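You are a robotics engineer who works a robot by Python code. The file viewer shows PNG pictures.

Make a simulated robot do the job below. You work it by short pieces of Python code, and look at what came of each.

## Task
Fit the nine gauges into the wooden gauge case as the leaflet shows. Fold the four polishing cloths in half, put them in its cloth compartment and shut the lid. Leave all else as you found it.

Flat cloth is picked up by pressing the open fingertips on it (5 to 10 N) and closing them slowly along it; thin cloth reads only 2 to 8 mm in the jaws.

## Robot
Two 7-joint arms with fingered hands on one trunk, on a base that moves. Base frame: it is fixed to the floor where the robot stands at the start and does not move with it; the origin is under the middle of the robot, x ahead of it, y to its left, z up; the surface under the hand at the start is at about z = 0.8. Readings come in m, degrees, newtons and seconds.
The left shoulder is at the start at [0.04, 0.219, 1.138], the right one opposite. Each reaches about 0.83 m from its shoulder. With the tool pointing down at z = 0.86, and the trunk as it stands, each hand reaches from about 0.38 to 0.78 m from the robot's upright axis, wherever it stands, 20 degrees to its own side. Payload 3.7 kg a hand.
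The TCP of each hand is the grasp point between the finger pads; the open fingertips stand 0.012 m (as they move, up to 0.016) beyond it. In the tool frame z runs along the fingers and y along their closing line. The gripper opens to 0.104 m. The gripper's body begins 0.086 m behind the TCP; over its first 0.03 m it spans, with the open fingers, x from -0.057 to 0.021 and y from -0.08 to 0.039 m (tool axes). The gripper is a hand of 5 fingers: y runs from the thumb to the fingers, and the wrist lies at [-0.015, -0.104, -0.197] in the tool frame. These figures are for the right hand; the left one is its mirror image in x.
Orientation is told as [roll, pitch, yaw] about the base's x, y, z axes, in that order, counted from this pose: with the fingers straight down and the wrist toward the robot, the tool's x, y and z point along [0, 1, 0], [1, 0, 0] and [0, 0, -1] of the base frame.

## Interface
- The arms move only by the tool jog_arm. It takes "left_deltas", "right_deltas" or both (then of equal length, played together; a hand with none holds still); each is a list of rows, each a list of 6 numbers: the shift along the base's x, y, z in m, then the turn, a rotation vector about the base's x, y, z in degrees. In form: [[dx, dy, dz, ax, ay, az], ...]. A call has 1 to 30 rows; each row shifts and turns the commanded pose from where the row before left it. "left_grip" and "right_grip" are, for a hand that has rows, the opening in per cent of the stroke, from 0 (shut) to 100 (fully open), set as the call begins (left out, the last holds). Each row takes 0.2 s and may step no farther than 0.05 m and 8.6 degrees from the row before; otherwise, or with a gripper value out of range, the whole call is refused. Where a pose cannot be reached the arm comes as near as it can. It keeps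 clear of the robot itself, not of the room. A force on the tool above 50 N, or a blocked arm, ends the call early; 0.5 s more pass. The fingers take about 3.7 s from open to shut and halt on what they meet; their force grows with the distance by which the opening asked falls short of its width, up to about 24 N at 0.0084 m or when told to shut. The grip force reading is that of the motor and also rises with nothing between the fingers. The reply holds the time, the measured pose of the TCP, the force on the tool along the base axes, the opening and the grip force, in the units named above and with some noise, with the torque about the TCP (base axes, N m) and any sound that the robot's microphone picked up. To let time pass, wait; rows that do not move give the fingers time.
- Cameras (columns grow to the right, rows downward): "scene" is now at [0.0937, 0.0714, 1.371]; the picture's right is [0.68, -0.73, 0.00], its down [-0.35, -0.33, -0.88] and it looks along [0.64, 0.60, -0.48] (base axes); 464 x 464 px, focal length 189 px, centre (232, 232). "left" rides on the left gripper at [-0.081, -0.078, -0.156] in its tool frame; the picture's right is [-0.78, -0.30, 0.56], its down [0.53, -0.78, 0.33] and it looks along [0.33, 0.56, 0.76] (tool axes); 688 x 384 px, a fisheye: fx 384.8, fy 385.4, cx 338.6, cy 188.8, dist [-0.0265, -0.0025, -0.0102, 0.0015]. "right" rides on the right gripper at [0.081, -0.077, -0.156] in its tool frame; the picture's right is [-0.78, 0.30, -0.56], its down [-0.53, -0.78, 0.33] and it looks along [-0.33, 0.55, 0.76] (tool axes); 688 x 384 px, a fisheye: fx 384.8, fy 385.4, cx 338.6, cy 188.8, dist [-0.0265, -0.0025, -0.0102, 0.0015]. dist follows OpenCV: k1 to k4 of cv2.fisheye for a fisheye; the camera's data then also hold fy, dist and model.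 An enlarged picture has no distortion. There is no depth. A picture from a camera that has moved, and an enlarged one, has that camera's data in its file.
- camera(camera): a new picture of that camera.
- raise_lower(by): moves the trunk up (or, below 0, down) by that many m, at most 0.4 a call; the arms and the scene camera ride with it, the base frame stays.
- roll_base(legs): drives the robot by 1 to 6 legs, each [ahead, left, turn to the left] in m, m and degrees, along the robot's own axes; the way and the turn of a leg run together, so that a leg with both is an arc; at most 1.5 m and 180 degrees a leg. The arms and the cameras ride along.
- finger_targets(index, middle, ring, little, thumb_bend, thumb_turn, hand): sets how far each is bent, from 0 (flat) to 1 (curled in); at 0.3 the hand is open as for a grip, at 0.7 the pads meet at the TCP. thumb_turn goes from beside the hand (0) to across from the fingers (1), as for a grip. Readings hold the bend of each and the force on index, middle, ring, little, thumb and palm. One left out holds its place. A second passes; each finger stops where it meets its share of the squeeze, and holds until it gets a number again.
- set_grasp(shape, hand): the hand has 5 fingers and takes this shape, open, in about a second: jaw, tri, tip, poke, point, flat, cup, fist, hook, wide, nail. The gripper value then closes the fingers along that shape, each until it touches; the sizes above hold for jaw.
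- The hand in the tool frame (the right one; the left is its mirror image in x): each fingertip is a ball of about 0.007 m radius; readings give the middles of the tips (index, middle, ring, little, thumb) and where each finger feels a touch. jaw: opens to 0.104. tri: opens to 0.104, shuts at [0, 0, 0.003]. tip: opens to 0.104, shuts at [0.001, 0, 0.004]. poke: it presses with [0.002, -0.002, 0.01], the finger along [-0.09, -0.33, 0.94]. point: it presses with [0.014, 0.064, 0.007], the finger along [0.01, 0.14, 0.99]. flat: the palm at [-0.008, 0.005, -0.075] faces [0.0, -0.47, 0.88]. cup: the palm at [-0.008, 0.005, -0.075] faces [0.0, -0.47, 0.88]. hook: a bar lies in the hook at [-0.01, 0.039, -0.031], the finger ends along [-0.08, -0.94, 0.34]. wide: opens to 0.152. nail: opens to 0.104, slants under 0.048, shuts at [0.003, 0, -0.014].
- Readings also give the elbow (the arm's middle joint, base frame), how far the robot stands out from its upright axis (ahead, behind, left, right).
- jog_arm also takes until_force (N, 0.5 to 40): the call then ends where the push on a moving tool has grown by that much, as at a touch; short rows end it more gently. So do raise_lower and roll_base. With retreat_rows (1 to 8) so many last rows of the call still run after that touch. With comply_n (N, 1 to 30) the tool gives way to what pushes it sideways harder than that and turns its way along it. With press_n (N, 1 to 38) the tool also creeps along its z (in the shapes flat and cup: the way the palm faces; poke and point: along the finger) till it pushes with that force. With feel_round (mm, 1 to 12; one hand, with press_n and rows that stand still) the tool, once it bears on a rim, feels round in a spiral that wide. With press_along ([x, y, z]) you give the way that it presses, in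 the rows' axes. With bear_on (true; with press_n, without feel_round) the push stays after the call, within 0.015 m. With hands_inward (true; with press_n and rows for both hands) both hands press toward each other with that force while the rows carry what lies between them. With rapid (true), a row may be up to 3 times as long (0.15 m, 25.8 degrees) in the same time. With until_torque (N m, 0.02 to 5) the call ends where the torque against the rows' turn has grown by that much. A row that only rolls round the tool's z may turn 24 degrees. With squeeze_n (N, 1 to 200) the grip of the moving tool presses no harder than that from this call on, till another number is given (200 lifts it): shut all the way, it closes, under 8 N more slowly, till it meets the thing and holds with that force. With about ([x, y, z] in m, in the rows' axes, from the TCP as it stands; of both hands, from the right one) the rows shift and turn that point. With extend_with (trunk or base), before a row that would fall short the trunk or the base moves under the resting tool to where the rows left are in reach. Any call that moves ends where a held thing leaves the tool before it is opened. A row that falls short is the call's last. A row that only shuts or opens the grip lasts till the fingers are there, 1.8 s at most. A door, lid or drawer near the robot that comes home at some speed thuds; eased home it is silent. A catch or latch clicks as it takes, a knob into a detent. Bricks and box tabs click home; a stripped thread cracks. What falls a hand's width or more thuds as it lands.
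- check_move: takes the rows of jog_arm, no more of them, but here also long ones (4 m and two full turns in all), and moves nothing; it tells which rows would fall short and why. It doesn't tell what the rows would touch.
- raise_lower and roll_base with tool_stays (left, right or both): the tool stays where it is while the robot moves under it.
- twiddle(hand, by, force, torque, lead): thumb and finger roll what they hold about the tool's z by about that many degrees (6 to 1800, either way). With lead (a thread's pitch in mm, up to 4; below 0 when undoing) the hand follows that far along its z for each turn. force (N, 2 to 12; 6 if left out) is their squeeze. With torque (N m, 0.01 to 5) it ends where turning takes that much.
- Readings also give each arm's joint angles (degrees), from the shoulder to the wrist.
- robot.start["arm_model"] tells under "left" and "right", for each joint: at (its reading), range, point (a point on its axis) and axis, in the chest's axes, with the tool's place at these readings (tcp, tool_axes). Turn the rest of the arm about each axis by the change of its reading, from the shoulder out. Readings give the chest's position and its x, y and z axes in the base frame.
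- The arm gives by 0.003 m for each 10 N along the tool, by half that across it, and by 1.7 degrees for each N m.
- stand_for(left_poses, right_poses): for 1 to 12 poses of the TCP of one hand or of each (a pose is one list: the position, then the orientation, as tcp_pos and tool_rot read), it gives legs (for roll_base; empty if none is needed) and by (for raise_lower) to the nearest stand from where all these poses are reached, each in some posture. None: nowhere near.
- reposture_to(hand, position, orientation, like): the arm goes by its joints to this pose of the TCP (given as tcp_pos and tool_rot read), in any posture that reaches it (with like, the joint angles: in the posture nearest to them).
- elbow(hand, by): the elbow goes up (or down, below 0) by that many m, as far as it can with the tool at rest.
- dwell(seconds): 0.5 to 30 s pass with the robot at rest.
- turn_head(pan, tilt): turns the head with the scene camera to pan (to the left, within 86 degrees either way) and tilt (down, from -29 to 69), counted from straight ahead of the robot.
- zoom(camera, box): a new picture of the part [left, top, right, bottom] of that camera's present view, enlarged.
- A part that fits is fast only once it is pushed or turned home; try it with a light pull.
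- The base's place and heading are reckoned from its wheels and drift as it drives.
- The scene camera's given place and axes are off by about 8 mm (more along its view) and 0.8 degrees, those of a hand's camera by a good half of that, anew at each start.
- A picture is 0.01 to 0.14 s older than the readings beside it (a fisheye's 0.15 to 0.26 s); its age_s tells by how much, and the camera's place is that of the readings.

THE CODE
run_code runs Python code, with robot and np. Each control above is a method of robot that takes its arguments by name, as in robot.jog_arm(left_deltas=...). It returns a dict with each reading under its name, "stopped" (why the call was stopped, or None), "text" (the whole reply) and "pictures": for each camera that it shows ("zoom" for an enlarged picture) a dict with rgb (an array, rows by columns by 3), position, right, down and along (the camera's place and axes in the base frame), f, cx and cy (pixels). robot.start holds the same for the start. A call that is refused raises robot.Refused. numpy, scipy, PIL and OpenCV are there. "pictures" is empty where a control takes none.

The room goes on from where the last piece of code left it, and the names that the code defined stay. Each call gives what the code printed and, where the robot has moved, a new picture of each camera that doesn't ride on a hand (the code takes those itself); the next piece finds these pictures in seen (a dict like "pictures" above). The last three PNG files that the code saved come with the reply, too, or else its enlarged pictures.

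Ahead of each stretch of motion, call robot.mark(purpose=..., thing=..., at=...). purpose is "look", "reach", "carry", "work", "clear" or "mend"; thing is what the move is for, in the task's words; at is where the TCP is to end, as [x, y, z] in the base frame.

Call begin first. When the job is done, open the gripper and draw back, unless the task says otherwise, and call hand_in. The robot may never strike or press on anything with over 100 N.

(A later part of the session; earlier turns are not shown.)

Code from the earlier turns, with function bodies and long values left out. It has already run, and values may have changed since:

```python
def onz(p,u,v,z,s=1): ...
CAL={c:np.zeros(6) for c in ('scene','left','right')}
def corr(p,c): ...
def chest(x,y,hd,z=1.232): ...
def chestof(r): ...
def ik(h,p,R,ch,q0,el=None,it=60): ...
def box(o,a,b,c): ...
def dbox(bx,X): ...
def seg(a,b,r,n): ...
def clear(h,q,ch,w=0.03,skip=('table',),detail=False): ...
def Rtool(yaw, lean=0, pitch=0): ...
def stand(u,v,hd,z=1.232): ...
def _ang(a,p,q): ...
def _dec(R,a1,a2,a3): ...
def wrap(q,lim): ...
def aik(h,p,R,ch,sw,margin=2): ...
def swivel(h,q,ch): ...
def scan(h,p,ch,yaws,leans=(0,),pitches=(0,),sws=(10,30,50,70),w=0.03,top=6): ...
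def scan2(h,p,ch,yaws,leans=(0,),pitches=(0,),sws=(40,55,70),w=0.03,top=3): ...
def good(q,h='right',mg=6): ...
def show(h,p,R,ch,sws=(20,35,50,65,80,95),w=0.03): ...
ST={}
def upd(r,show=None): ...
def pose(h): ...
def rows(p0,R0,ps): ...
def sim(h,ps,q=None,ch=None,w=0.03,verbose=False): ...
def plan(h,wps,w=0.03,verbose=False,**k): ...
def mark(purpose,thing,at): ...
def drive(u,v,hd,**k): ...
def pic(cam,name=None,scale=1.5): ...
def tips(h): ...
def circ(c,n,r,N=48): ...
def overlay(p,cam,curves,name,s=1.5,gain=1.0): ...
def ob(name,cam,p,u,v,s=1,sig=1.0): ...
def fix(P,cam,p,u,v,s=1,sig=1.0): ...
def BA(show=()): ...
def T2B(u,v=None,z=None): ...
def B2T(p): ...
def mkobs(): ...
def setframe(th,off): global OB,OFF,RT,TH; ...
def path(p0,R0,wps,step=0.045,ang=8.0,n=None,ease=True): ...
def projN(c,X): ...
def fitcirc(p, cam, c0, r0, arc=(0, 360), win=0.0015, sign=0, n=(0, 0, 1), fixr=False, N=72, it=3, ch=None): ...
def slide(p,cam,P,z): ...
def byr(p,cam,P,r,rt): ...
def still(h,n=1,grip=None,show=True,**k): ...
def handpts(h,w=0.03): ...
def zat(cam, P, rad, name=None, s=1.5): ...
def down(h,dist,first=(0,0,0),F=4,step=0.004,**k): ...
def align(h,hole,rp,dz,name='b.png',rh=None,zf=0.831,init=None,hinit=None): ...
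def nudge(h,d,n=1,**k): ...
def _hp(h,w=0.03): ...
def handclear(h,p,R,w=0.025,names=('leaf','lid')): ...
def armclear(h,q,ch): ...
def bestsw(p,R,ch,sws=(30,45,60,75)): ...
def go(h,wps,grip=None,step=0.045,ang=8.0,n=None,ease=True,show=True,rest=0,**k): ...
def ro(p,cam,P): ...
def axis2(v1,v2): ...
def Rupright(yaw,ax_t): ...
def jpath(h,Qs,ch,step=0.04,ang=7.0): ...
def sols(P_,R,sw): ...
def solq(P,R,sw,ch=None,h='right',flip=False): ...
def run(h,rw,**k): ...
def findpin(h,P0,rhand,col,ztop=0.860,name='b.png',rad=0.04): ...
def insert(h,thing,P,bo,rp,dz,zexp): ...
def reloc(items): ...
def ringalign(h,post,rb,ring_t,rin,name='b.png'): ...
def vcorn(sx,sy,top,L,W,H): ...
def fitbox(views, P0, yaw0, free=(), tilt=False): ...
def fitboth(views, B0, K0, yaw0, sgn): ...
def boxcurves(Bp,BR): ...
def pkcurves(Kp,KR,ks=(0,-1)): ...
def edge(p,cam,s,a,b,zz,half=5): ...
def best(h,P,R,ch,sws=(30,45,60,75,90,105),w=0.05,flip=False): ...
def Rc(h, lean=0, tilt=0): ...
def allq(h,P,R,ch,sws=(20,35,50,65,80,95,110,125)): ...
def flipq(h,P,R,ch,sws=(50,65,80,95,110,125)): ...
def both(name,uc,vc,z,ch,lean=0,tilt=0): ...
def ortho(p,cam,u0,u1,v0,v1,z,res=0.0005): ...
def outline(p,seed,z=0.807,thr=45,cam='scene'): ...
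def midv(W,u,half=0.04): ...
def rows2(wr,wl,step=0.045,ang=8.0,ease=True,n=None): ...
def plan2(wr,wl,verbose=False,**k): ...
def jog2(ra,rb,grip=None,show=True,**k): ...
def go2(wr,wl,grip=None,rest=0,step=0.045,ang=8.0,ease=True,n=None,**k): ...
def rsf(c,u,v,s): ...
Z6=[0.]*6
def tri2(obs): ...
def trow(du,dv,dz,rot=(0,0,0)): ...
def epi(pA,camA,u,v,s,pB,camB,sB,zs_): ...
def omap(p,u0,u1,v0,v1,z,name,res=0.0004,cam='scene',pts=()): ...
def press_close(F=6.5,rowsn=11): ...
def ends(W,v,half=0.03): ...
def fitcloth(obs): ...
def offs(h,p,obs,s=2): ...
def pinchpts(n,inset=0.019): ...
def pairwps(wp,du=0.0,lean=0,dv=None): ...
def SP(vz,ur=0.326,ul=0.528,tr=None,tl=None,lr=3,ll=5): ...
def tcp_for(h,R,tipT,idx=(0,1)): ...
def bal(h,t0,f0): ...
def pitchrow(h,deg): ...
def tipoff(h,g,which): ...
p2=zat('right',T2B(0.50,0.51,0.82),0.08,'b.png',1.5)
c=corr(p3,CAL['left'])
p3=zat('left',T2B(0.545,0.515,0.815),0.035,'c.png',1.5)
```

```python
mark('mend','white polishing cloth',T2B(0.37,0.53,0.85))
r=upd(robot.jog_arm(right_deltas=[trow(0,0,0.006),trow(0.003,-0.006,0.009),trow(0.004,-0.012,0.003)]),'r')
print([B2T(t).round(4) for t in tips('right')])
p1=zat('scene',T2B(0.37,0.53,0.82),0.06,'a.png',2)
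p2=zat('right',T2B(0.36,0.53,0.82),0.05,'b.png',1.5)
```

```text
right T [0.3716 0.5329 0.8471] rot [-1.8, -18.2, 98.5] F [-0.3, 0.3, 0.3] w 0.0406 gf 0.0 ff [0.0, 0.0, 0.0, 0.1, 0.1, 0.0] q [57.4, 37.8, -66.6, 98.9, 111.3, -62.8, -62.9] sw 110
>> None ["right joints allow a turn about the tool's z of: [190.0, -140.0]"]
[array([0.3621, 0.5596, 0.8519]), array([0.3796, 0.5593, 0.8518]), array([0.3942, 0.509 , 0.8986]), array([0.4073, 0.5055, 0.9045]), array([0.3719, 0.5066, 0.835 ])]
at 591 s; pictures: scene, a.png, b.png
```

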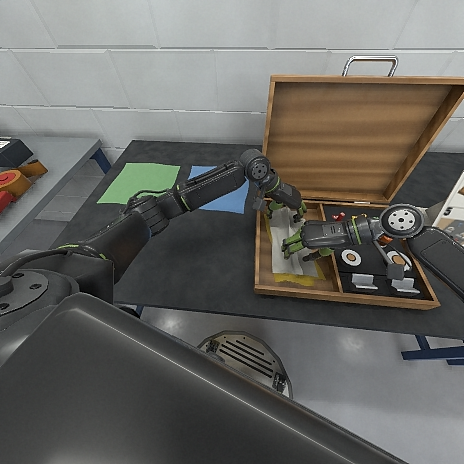

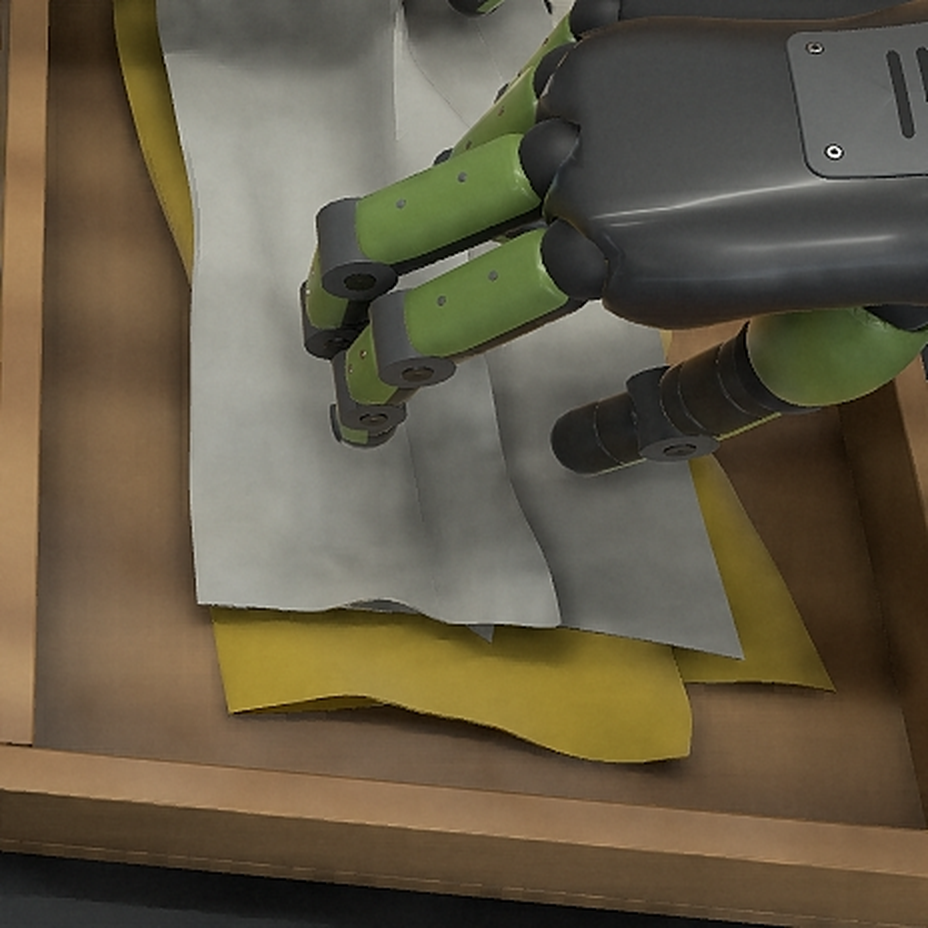

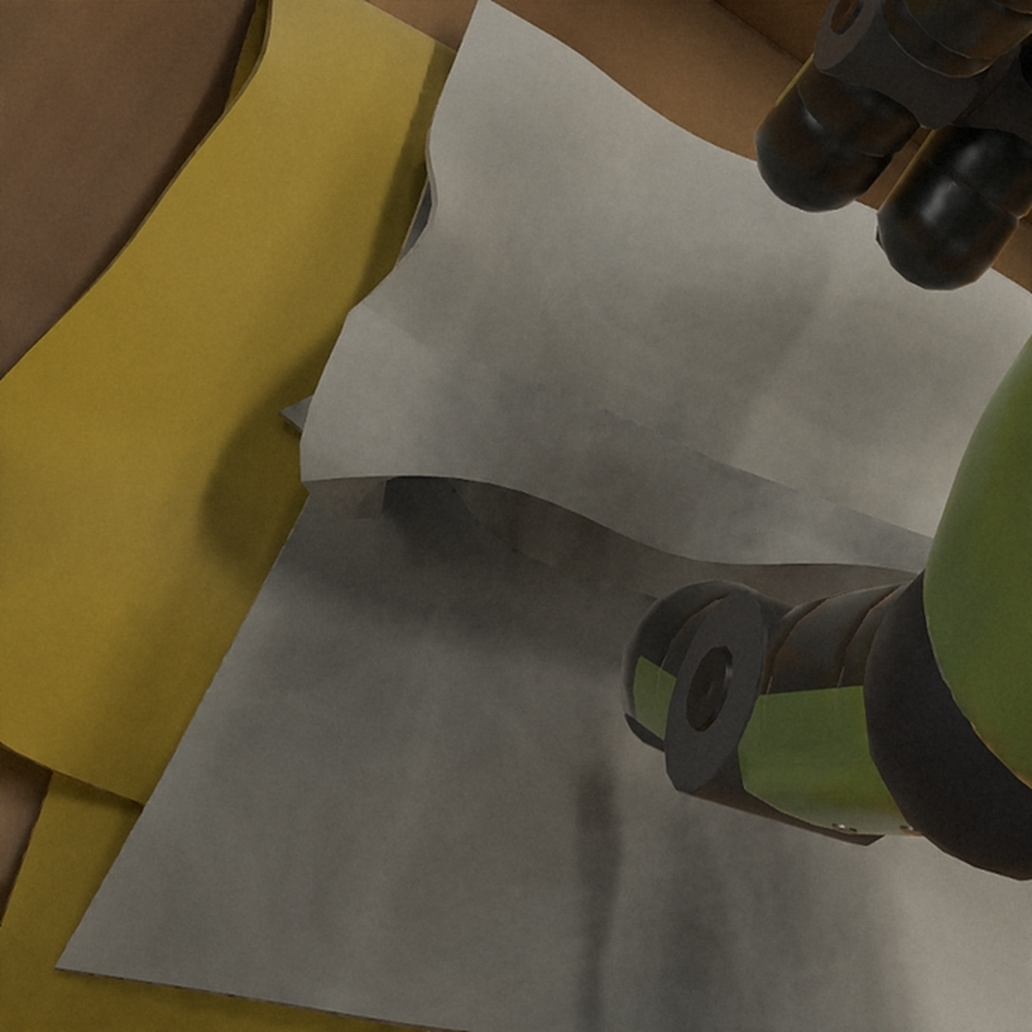

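```python
print('front corner',tri2([(p1,'scene',560,624,2),(p2,'right',305,483,1.5)]))
print('tip',tri2([(p1,'scene',492,642,2),(p2,'right',280,412,1.5)]))
print('lower corner',tri2([(p1,'scene',744,659,2),(p2,'right',55,968,1.5)]))
print('fold corner',tri2([(p1,'scene',197,604,2),(p2,'right',480,-3,1.5)]))
c=corr(p2,CAL['right'])
for x,y in [(455,490),(520,555),(650,598),(385,515)]: print('hem',B2T(onz(c,x,y,0.816,1.5)))
for x,y in [(500,485),(690,560),(900,568)]: print('front',[B2T(onz(c,x,y,z,1.5)).round(3) for z in (0.82,0.825,0.83)])
c=corr(p1,CAL['scene'])
for x,y in [(545,560),(512,478),(487,360)]: print('front',[B2T(onz(c,x,y,z,2)).round(3) for z in (0.82,0.825,0.83)])
print('yellow',B2T(onz(c,690,755,0.815,2)),B2T(onz(c,835,692,0.813,2)),B2T(onz(c,229,713,0.815,2)))
```

```text
front corner (array([0.3339, 0.512 , 0.8211]), np.float64(5.4))
tip (array([0.3313, 0.525 , 0.8118]), np.float64(2.6))
lower corner (array([0.3333, 0.468 , 0.8116]), np.float64(2.1))
fold corner (array([0.3316, 0.5931, 0.8164]), np.float64(3.2))
hem [0.3503 0.524  0.816 ]
hem [0.3594 0.5208 0.816 ]
hem [0.3755 0.5242 0.816 ]
hem [0.3442 0.5171 0.816 ]
front [array([0.353, 0.524, 0.82 ]), array([0.351, 0.52 , 0.825]), array([0.349, 0.516, 0.83 ])]
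front [array([0.377, 0.528, 0.82 ]), array([0.374, 0.524, 0.825]), array([0.372, 0.52 , 0.83 ])]
front [array([0.406, 0.543, 0.82 ]), array([0.402, 0.539, 0.825]), array([0.398, 0.534, 0.83 ])]
front [array([0.349, 0.514, 0.82 ]), array([0.346, 0.515, 0.825]), array([0.344, 0.517, 0.83 ])]
front [array([0.369, 0.519, 0.82 ]), array([0.367, 0.521, 0.825]), array([0.364, 0.522, 0.83 ])]
front [array([0.401, 0.522, 0.82 ]), array([0.398, 0.524, 0.825]), array([0.395, 0.526, 0.83 ])]
yellow [0.3072 0.4847 0.815 ] [0.3264 0.4494 0.813 ] [0.3058 0.586  0.815 ]
at 591 s; pictures: none, as the robot has not moved
```

```python
# thumb now (0.372,0.5066,0.835); closing to 33 % moves it +0.0035 v
mark('mend','white polishing cloth',T2B(0.368,0.556,0.83))
r=upd(robot.jog_arm(right_deltas=[trow(-0.002,-0.002,-0.007),trow(-0.001,0.004,-0.004),trow(0,0.008,0),trow(0,0.008,0),trow(0,0.005,-0.001),trow(0,0.001,-0.002)],right_grip=33.0),'r')
print([B2T(t).round(4) for t in tips('right')],ST['right_torque'])
t0r=np.array(ST['right_torque']);f0r=np.array(ST['right_wrist_force'])
p1=zat('scene',T2B(0.37,0.53,0.82),0.06,'a.png',2)
p2=zat('right',T2B(0.36,0.53,0.82),0.05,'b.png',1.5)
```

```text
right T [0.3684 0.5572 0.8332] rot [-1.8, -18.2, 98.5] F [-0.3, 0.2, 0.7] w 0.032 gf 0.0 ff [0.1, 0.1, 0.0, 0.0, 0.0, 0.1] q [56.1, 35.3, -68.1, 99.6, 108.0, -60.1, -60.8] sw 111
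>> None ["right joints allow a turn about the tool's z of: [190.0, -140.0]"]
[array([0.36  , 0.5815, 0.837 ]), array([0.3776, 0.5814, 0.8373]), array([0.3911, 0.5334, 0.8847]), array([0.4021, 0.5298, 0.8909]), array([0.3685, 0.5349, 0.8223])] [-0.09, -0.04, -0.03]
at 593 s; pictures: scene, a.png, b.png
```

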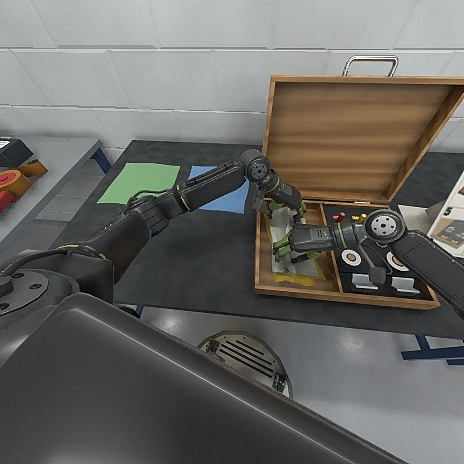

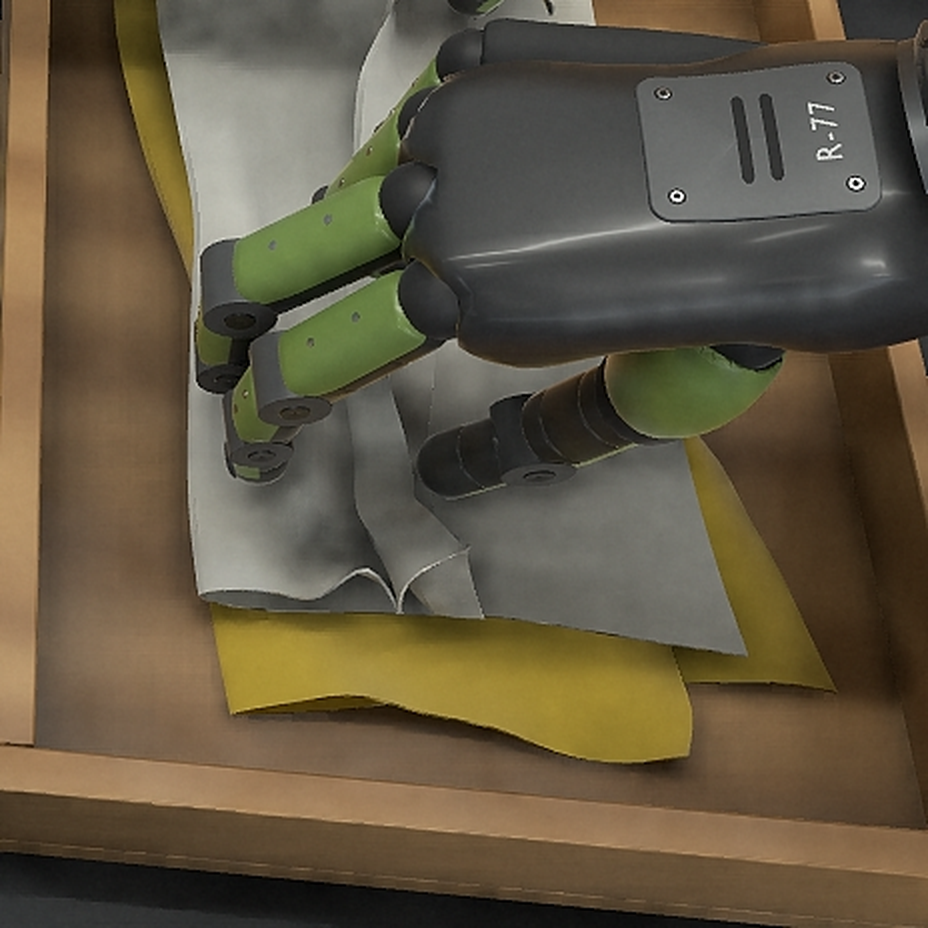

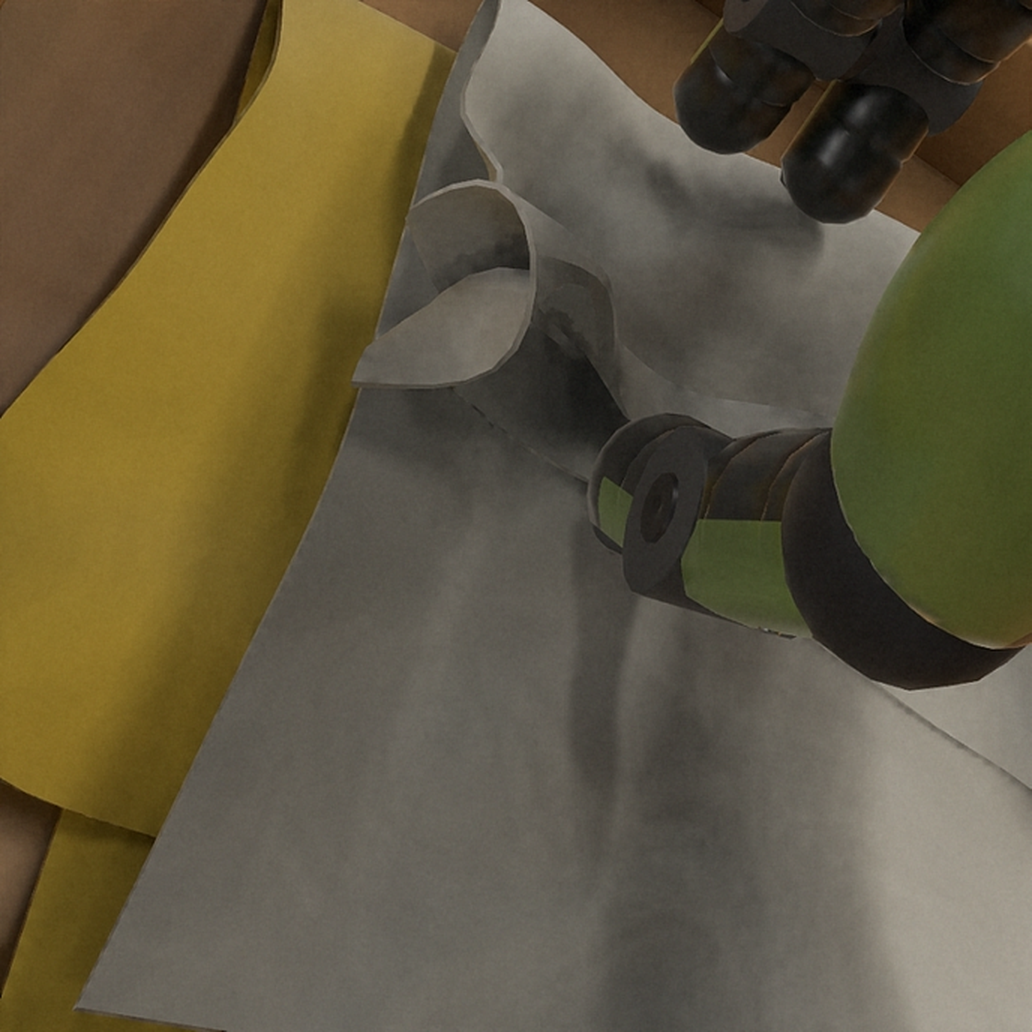

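```python
r=upd(robot.jog_arm(right_deltas=[trow(0,-0.003,0.005),trow(0,0.0,0.003),trow(0,0.005,0),trow(0,0.005,-0.002)],right_grip=16.0),'r')
print([B2T(t).round(4) for t in tips('right')],ST['right_torque'])
p1=zat('scene',T2B(0.37,0.53,0.82),0.06,'a.png',2)
p2=zat('right',T2B(0.36,0.545,0.82),0.04,'b.png',1.5)
```

```text
right T [0.3676 0.5646 0.839 ] rot [-1.8, -18.2, 98.5] F [0.0, 0.1, 0.5] w 0.0158 gf 0.0 ff [0.0, 0.1, 0.1, 0.0, 0.1, 0.1] q [56.6, 34.6, -68.1, 100.4, 107.3, -59.9, -59.0] sw 112
>> None ["right joints allow a turn about the tool's z of: [190.0, -140.0]"]
[array([0.3591, 0.5804, 0.8401]), array([0.3769, 0.5792, 0.8401]), array([0.3908, 0.5413, 0.8895]), array([0.4012, 0.5372, 0.8967]), array([0.3684, 0.5506, 0.8315])] [-0.05, -0.03, 0.01]
at 594 s; pictures: scene, a.png, b.png
```

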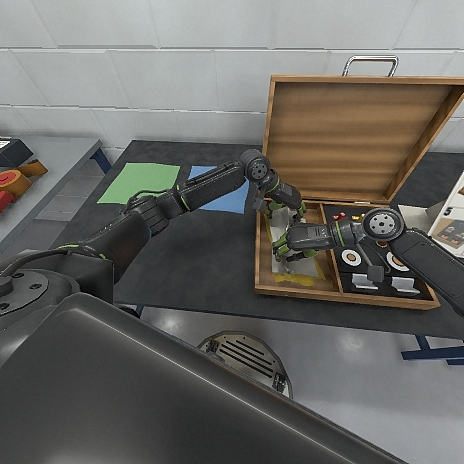

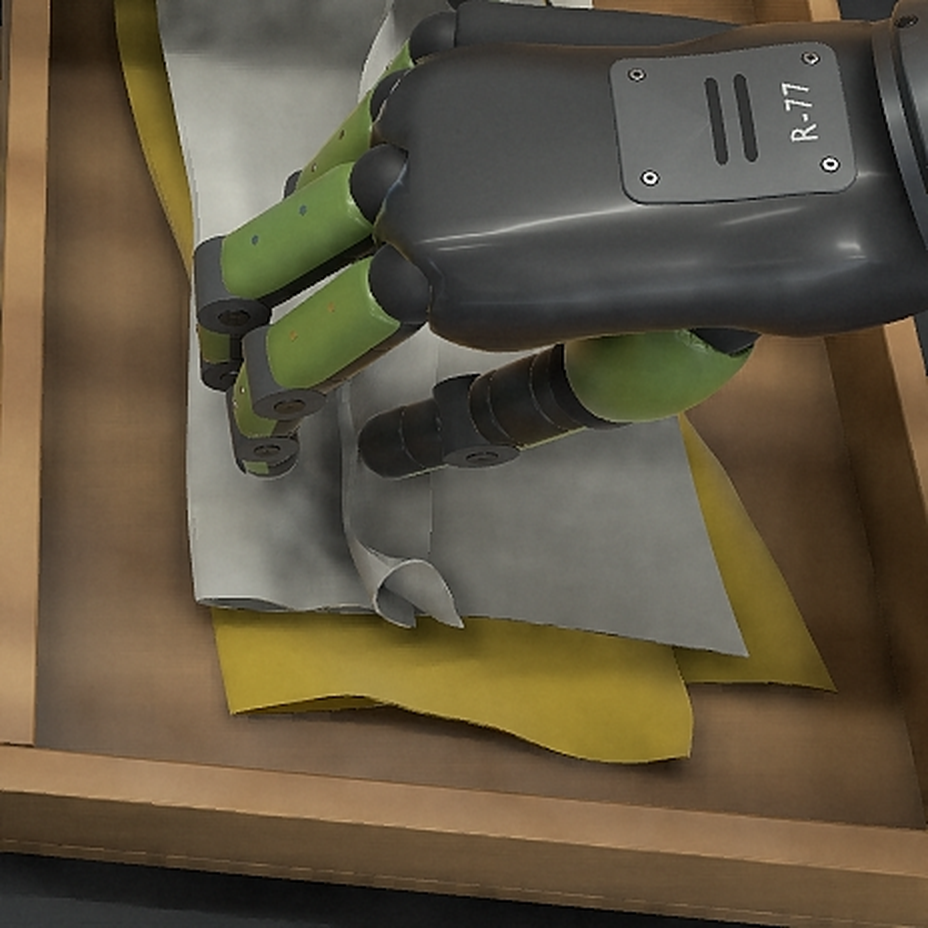

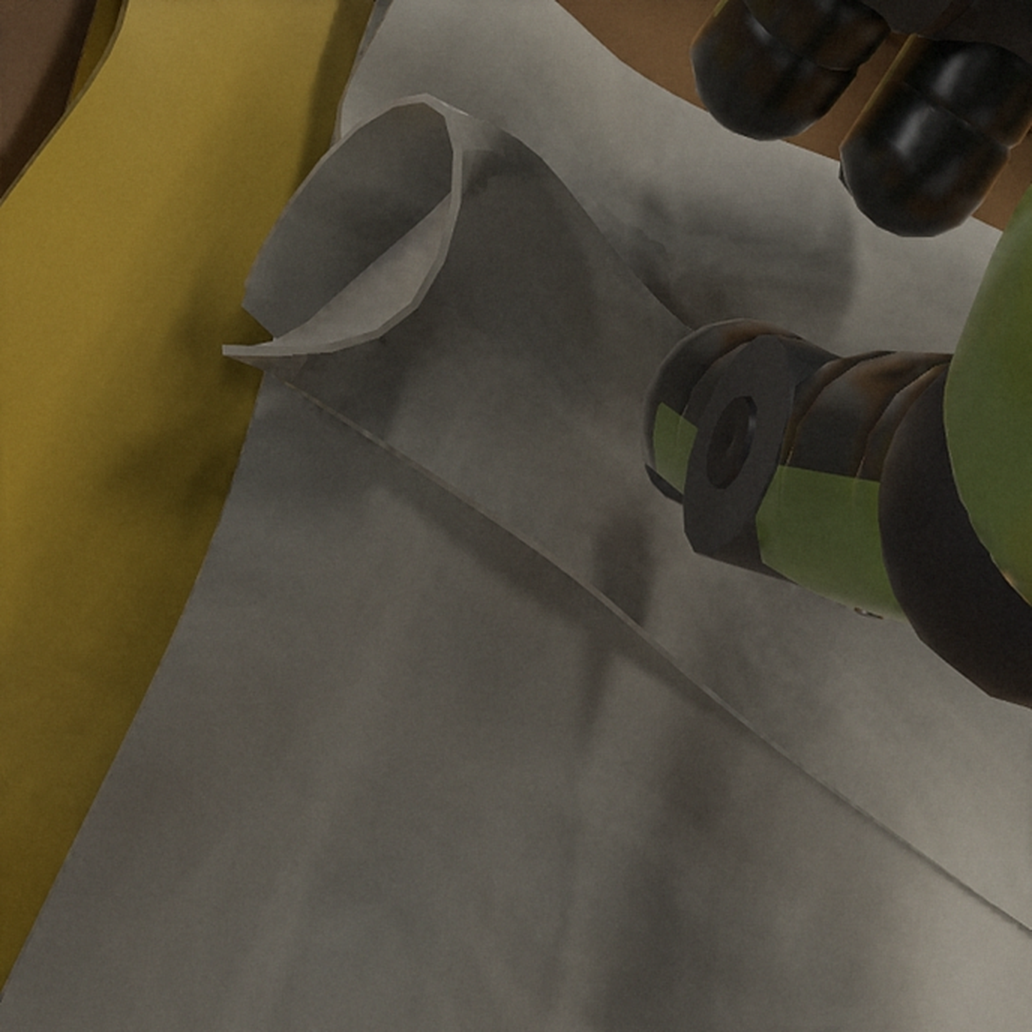

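```python
ab=tips('right')[4]-pose('right')[0]
r=upd(robot.jog_arm(right_deltas=[trow(0,-0.001,-0.004,(-4,0,0)),trow(0,-0.001,-0.004,(-6,0,0)),trow(0,0,-0.0015,(-5,0,0)),trow(0,0,0,(-3,0,0))],about=[float(x) for x in ab]),'r')
r=still('right',4,press_n=7,press_along=[0,0,-1])
print([B2T(t).round(4) for t in tips('right')],bal('right',t0r,f0r),ST['right_torque'])
p2=zat('right',T2B(0.36,0.545,0.82),0.05,'b.png',1.5)
```

```text
right T [0.3681 0.5638 0.8254] rot [-2.2, 0.0, 98.5] F [0.0, 0.0, 0.6] w 0.0162 gf 0.1 ff [0.1, 0.0, 0.0, 0.0, 0.0, 0.1] q [66.7, 29.8, -78.1, 103.3, 92.4, -64.1, -42.1] sw 105
>> None ["right joints allow a turn about the tool's z of: [180.0, -150.0]"]
right T [0.3685 0.5638 0.8231] rot [-2.3, -0.1, 98.5] F [-1.1, -0.5, 7.6] w 0.0165 gf 0.1 ff [0.0, 0.0, 0.0, 0.0, 0.0, 0.1] q [66.5, 29.7, -78.1, 103.0, 92.3, -63.9, -42.4] sw 105
>> None ["right joints allow a turn about the tool's z of: [120.0, -150.0]"]
[array([0.3609, 0.5786, 0.819 ]), array([0.3778, 0.578 , 0.8197]), array([0.3912, 0.5573, 0.8785]), array([0.4016, 0.5556, 0.8868]), array([0.3693, 0.5481, 0.8203])] (-0.0017, -0.0037, 6.9) [-0.12, -0.05, -0.03]
at 597 s; pictures: scene, b.png
```

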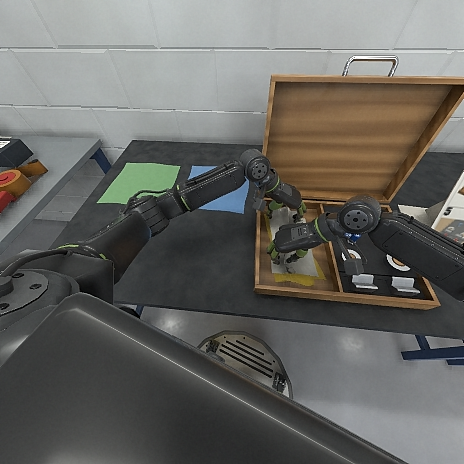

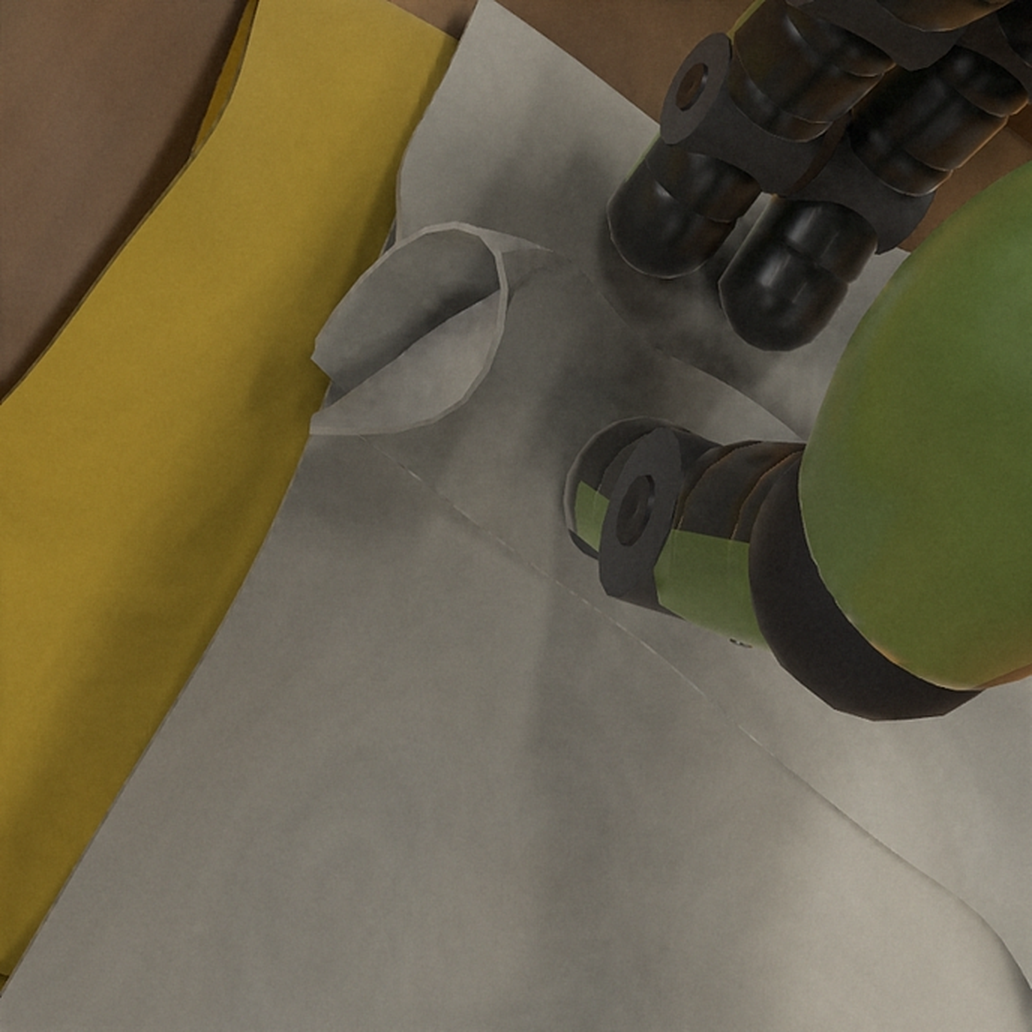

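```python
r=upd(robot.jog_arm(right_deltas=[trow(0,0,0,(-1,0,0)),trow(0,-0.001,0)]+[trow(0,-0.0022,0)]*5,right_grip=52.0,press_n=7,press_along=[0,0,-1]),'r')
print([B2T(t).round(4) for t in tips('right')],bal('right',t0r,f0r),ST['right_torque'])
p2=zat('right',T2B(0.36,0.535,0.82),0.06,'b.png',1.5)
p1=zat('scene',T2B(0.37,0.53,0.82),0.06,'a.png',2)
```

```text
right T [0.3687 0.5551 0.8215] rot [-1.9, 0.4, 98.5] F [-0.9, 4.5, 7.9] w 0.03 gf 1.3 ff [0.4, 0.1, 0.1, 0.0, 0.0, 0.1] q [66.4, 30.7, -77.9, 102.7, 93.0, -64.6, -43.5] sw 105
>> None ["right joints allow a turn about the tool's z of: [120.0, -150.0]"]
[array([0.3609, 0.5749, 0.817 ]), array([0.3772, 0.5781, 0.8174]), array([0.3911, 0.5501, 0.8858]), array([0.4025, 0.5485, 0.8902]), array([0.3677, 0.5362, 0.8198])] (0.0041, 0.0253, 7.2) [0.13, 0.02, -0.05]
at 599 s; pictures: scene, b.png, a.png
```

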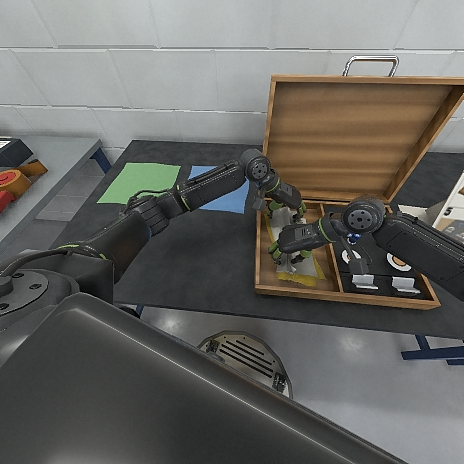

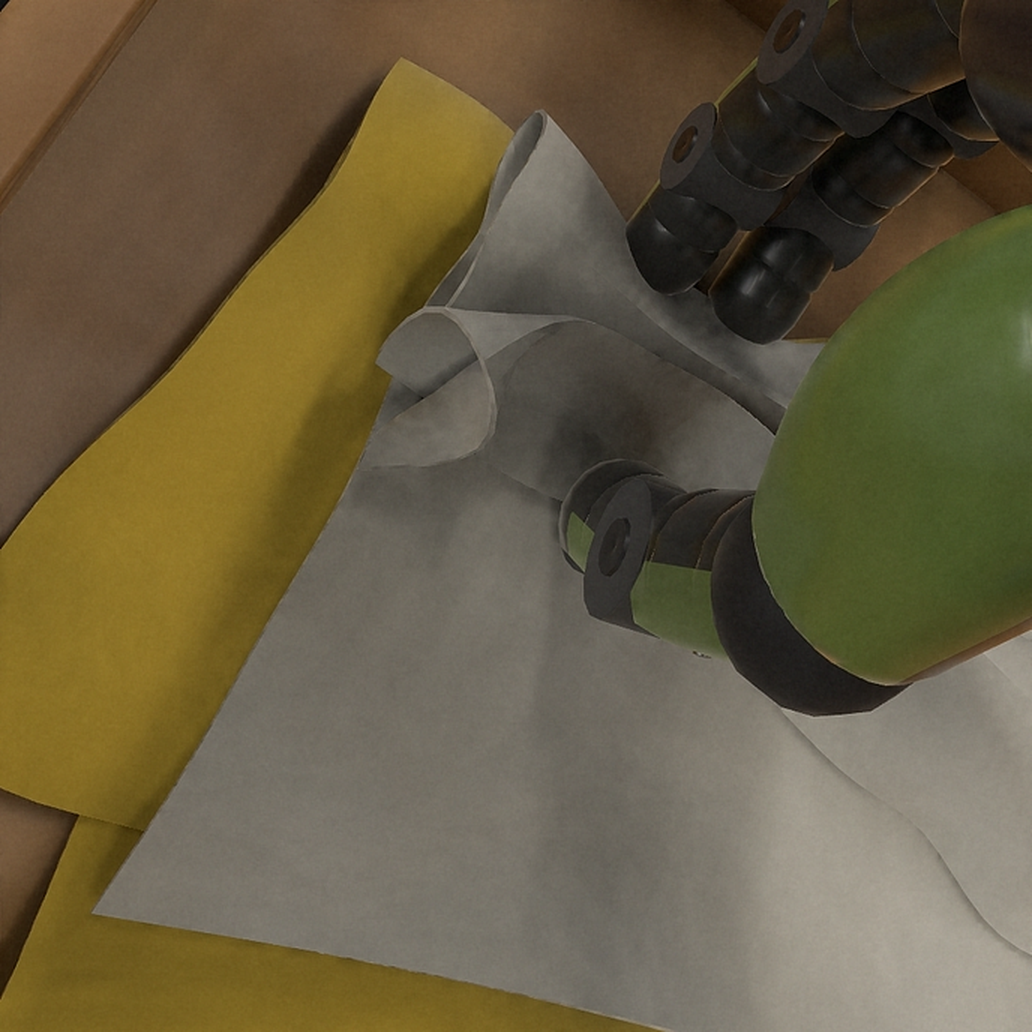

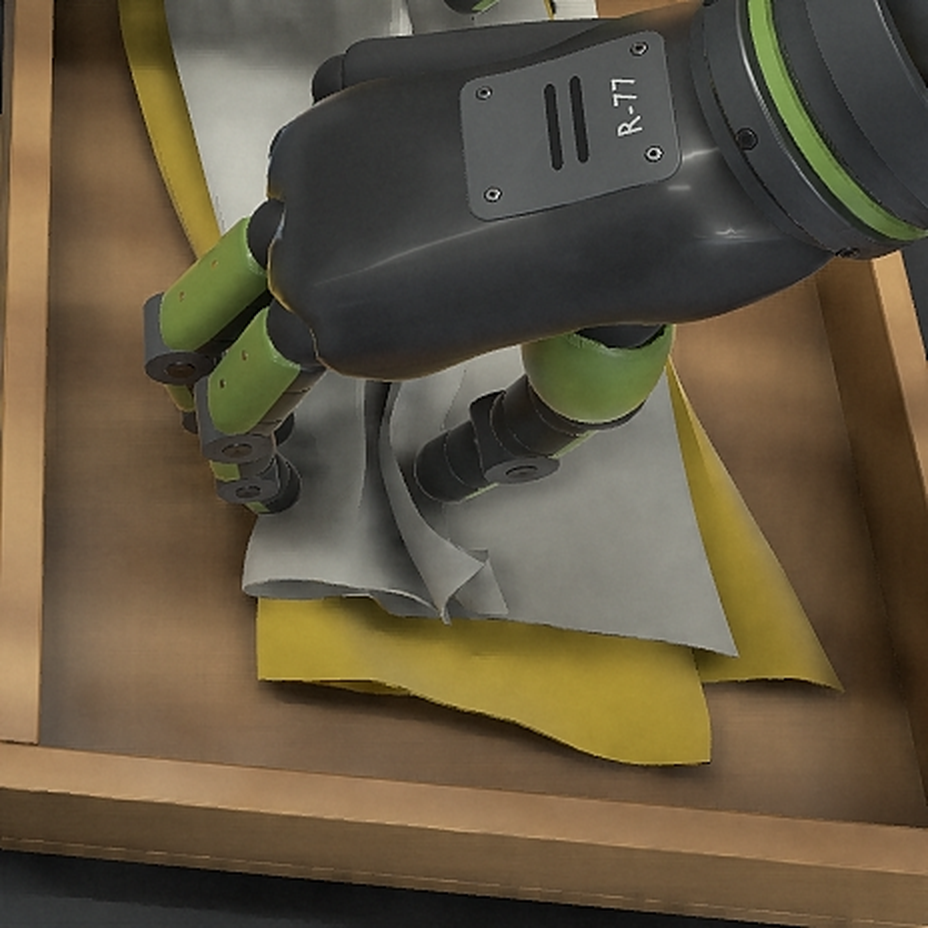

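```python
tgt=T2B(0.342,0.538,0.868)
mark('mend','white polishing cloth',tgt)
p0,R0=pose('right')
r=go('right',[(p0+[0,0,0.022],R0),(tgt,Rc('right',1,0))],grip=42,step=0.02,rest=1)
print([B2T(t).round(4) for t in tips('right')])
p2=zat('right',T2B(0.35,0.535,0.82),0.06,'b.png',1.5)
p1=zat('scene',T2B(0.35,0.53,0.82),0.06,'a.png',2)
p3=zat('left',T2B(0.37,0.53,0.82),0.08,'c.png',1.5)
```

```text
right T [0.3411 0.5345 0.8644] rot [-1.4, 0.4, 98.5] F [-0.3, 0.2, 0.2] w 0.0432 gf 0.0 ff [0.0, 0.0, 0.0, 0.0, 0.0, 0.0] q [69.0, 36.5, -74.5, 110.9, 96.5, -68.3, -39.7] sw 105
>> None ["right joints allow a turn about the tool's z of: [170.0, -160.0]"]
[array([0.3331, 0.5623, 0.8598]), array([0.3497, 0.5633, 0.8613]), array([0.3646, 0.5278, 0.9202]), array([0.3752, 0.5268, 0.9266]), array([0.3405, 0.5041, 0.863 ])]
at 600 s; pictures: scene, b.png, a.png, c.png
```

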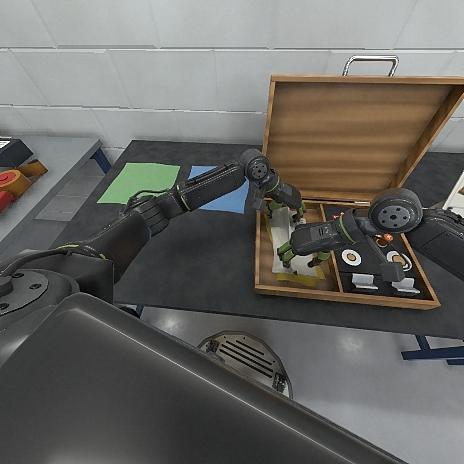

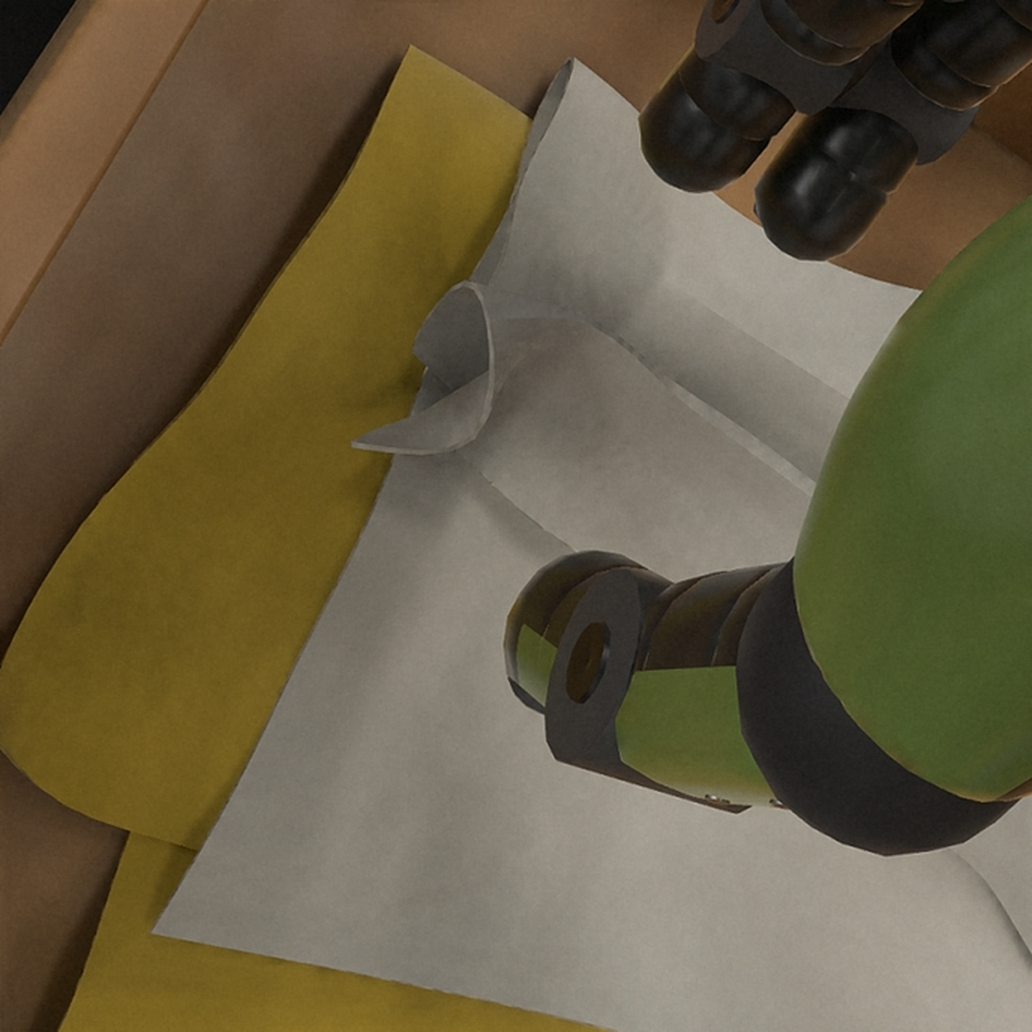

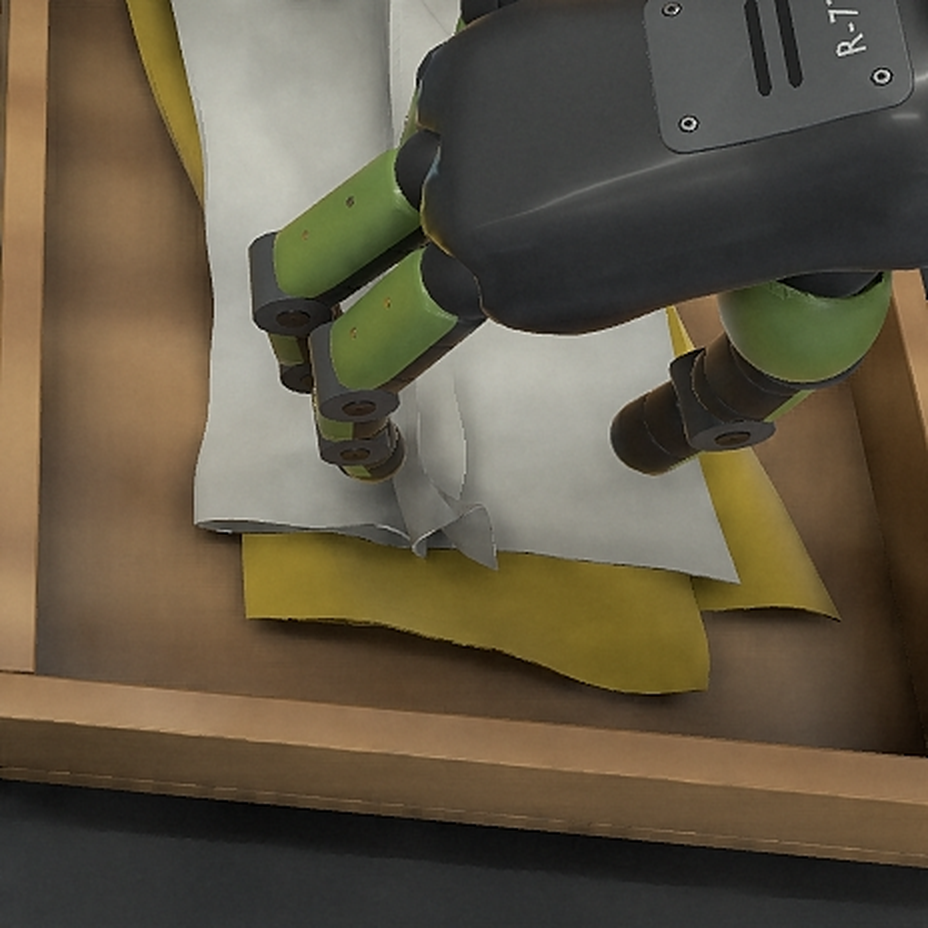

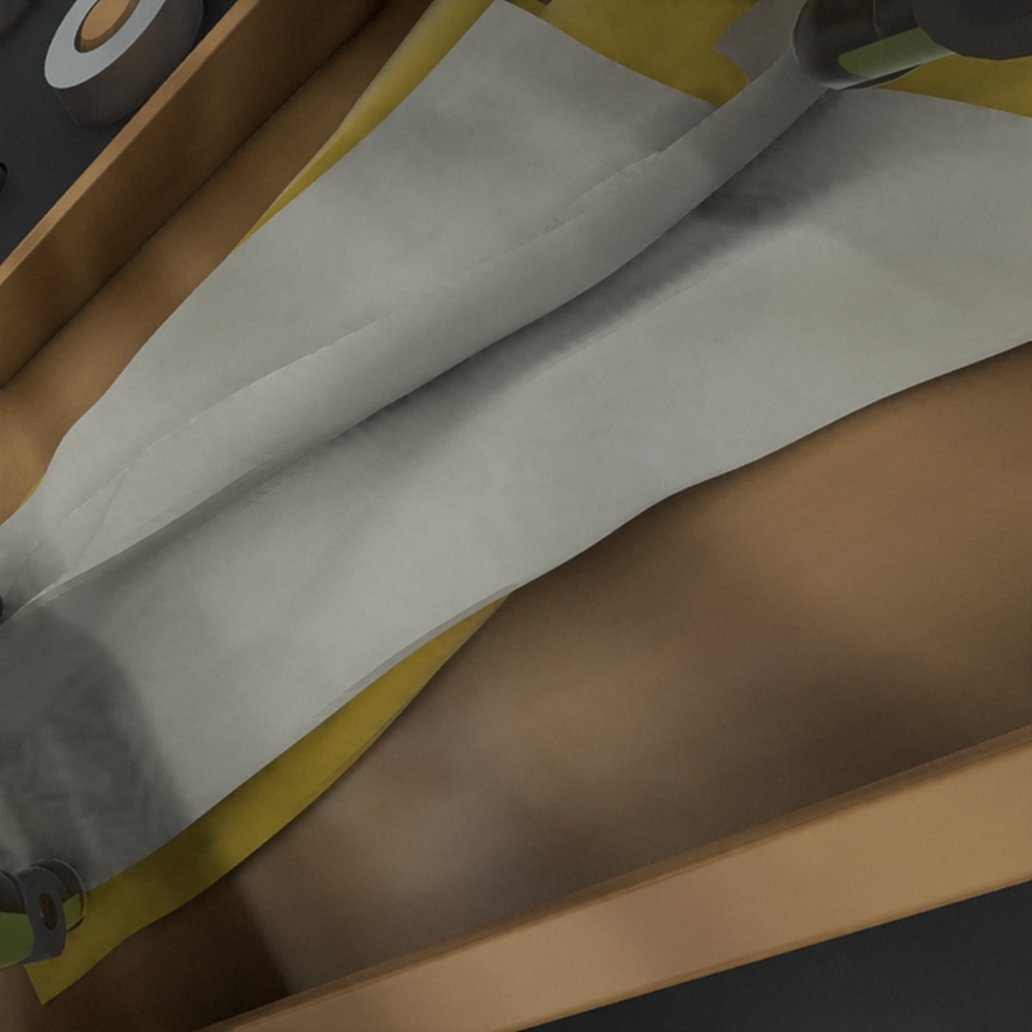

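```python
print('tip',tri2([(p1,'scene',496,568,2),(p2,'right',352,443,1.5)]))
print('lower corner',tri2([(p1,'scene',739,583,2),(p2,'right',152,932,1.5)]))
c=corr(p2,CAL['right'])
for x,y in [(460,455),(490,485),(575,548)]: print('hem',B2T(onz(c,x,y,0.815,1.5)))
for x,y in [(575,320),(670,382),(810,490)]: print('ridge',[B2T(onz(c,x,y,z,1.5)).round(3) for z in (0.825,0.83,0.835)])
c=corr(p1,CAL['scene'])
for x,y in [(455,505),(466,450),(455,390)]: print('hem',B2T(onz(c,x,y,0.815,2)))
for x,y in [(440,500),(422,460),(418,410)]: print('ridge',[B2T(onz(c,x,y,z,2)).round(3) for z in (0.825,0.83,0.835)])
print('yellow',B2T(onz(c,708,688,0.815,2)),B2T(onz(c,840,620,0.813,2)),B2T(onz(c,246,617,0.815,2)))
```

```text
tip (array([0.3259, 0.5261, 0.8175]), np.float64(10.8))
lower corner (array([0.3306, 0.4699, 0.8126]), np.float64(9.9))
hem [0.3395 0.5325 0.815 ]
hem [0.3449 0.531  0.815 ]
hem [0.3592 0.5293 0.815 ]
ridge [array([0.343, 0.552, 0.825]), array([0.341, 0.55 , 0.83 ]), array([0.339, 0.547, 0.835])]
ridge [array([0.359, 0.552, 0.825]), array([0.356, 0.549, 0.83 ]), array([0.354, 0.547, 0.835])]
ridge [array([0.385, 0.549, 0.825]), array([0.382, 0.547, 0.83 ]), array([0.379, 0.544, 0.835])]
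hem [0.3443 0.5335 0.815 ]
hem [0.3588 0.5298 0.815 ]
hem [0.3744 0.5312 0.815 ]
ridge [array([0.34 , 0.54 , 0.825]), array([0.338, 0.541, 0.83 ]), array([0.336, 0.542, 0.835])]
ridge [array([0.35 , 0.543, 0.825]), array([0.348, 0.544, 0.83 ]), array([0.345, 0.546, 0.835])]
ridge [array([0.363, 0.543, 0.825]), array([0.36 , 0.544, 0.83 ]), array([0.358, 0.546, 0.835])]
yellow [0.3062 0.4812 0.815 ] [0.3263 0.4487 0.813 ] [0.3117 0.5824 0.815 ]
at 600 s; pictures: none, as the robot has not moved
```

```python
Rr=Rc('right',2,21)
to=np.array(ST['right_fingertips'][4])
W=lambda u,v,z,R=Rr:(T2B(u,v,z)-R@to,R)
mark('mend','white polishing cloth',W(0.356,0.545,0.822)[0])
r=go('right',[W(0.356,0.518,0.838),W(0.356,0.535,0.8325)],step=0.015,ang=5)
f0r=np.array(ST['right_wrist_force'])
r=go('right',[W(0.356,0.545,0.828),W(0.356,0.545,0.8215)],step=0.005,rest=2)
print([B2T(t).round(4) for t in tips('right')])
p2=zat('right',T2B(0.35,0.53,0.82),0.06,'b.png',1.5)
p1=zat('scene',T2B(0.35,0.53,0.82),0.06,'a.png',2)
```

```text
right T [0.357  0.5633 0.8444] rot [-1.8, -21.0, 98.5] F [-0.4, 0.0, 0.4] w 0.0432 gf 0.0 ff [0.0, 0.0, 0.0, 0.1, 0.0, 0.0] q [55.8, 37.1, -68.1, 102.6, 110.6, -58.1, -60.9] sw 111
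>> None ["right joints allow a turn about the tool's z of: [190.0, -140.0]"]
right T [0.3567 0.572  0.8346] rot [-1.8, -21.0, 98.5] F [-0.5, 0.1, 1.8] w 0.0432 gf 0.0 ff [0.0, 0.1, 0.0, 0.1, 0.0, 0.1] q [54.9, 35.9, -68.8, 102.2, 109.2, -57.0, -60.8] sw 111
>> None ["right joints allow a turn about the tool's z of: [190.0, -150.0]"]
[array([0.3487, 0.5996, 0.8404]), array([0.3654, 0.5999, 0.8423]), array([0.3798, 0.5454, 0.8843]), array([0.3903, 0.542 , 0.8899]), array([0.3572, 0.5461, 0.8211])]
at 604 s; pictures: scene, b.png, a.png
```

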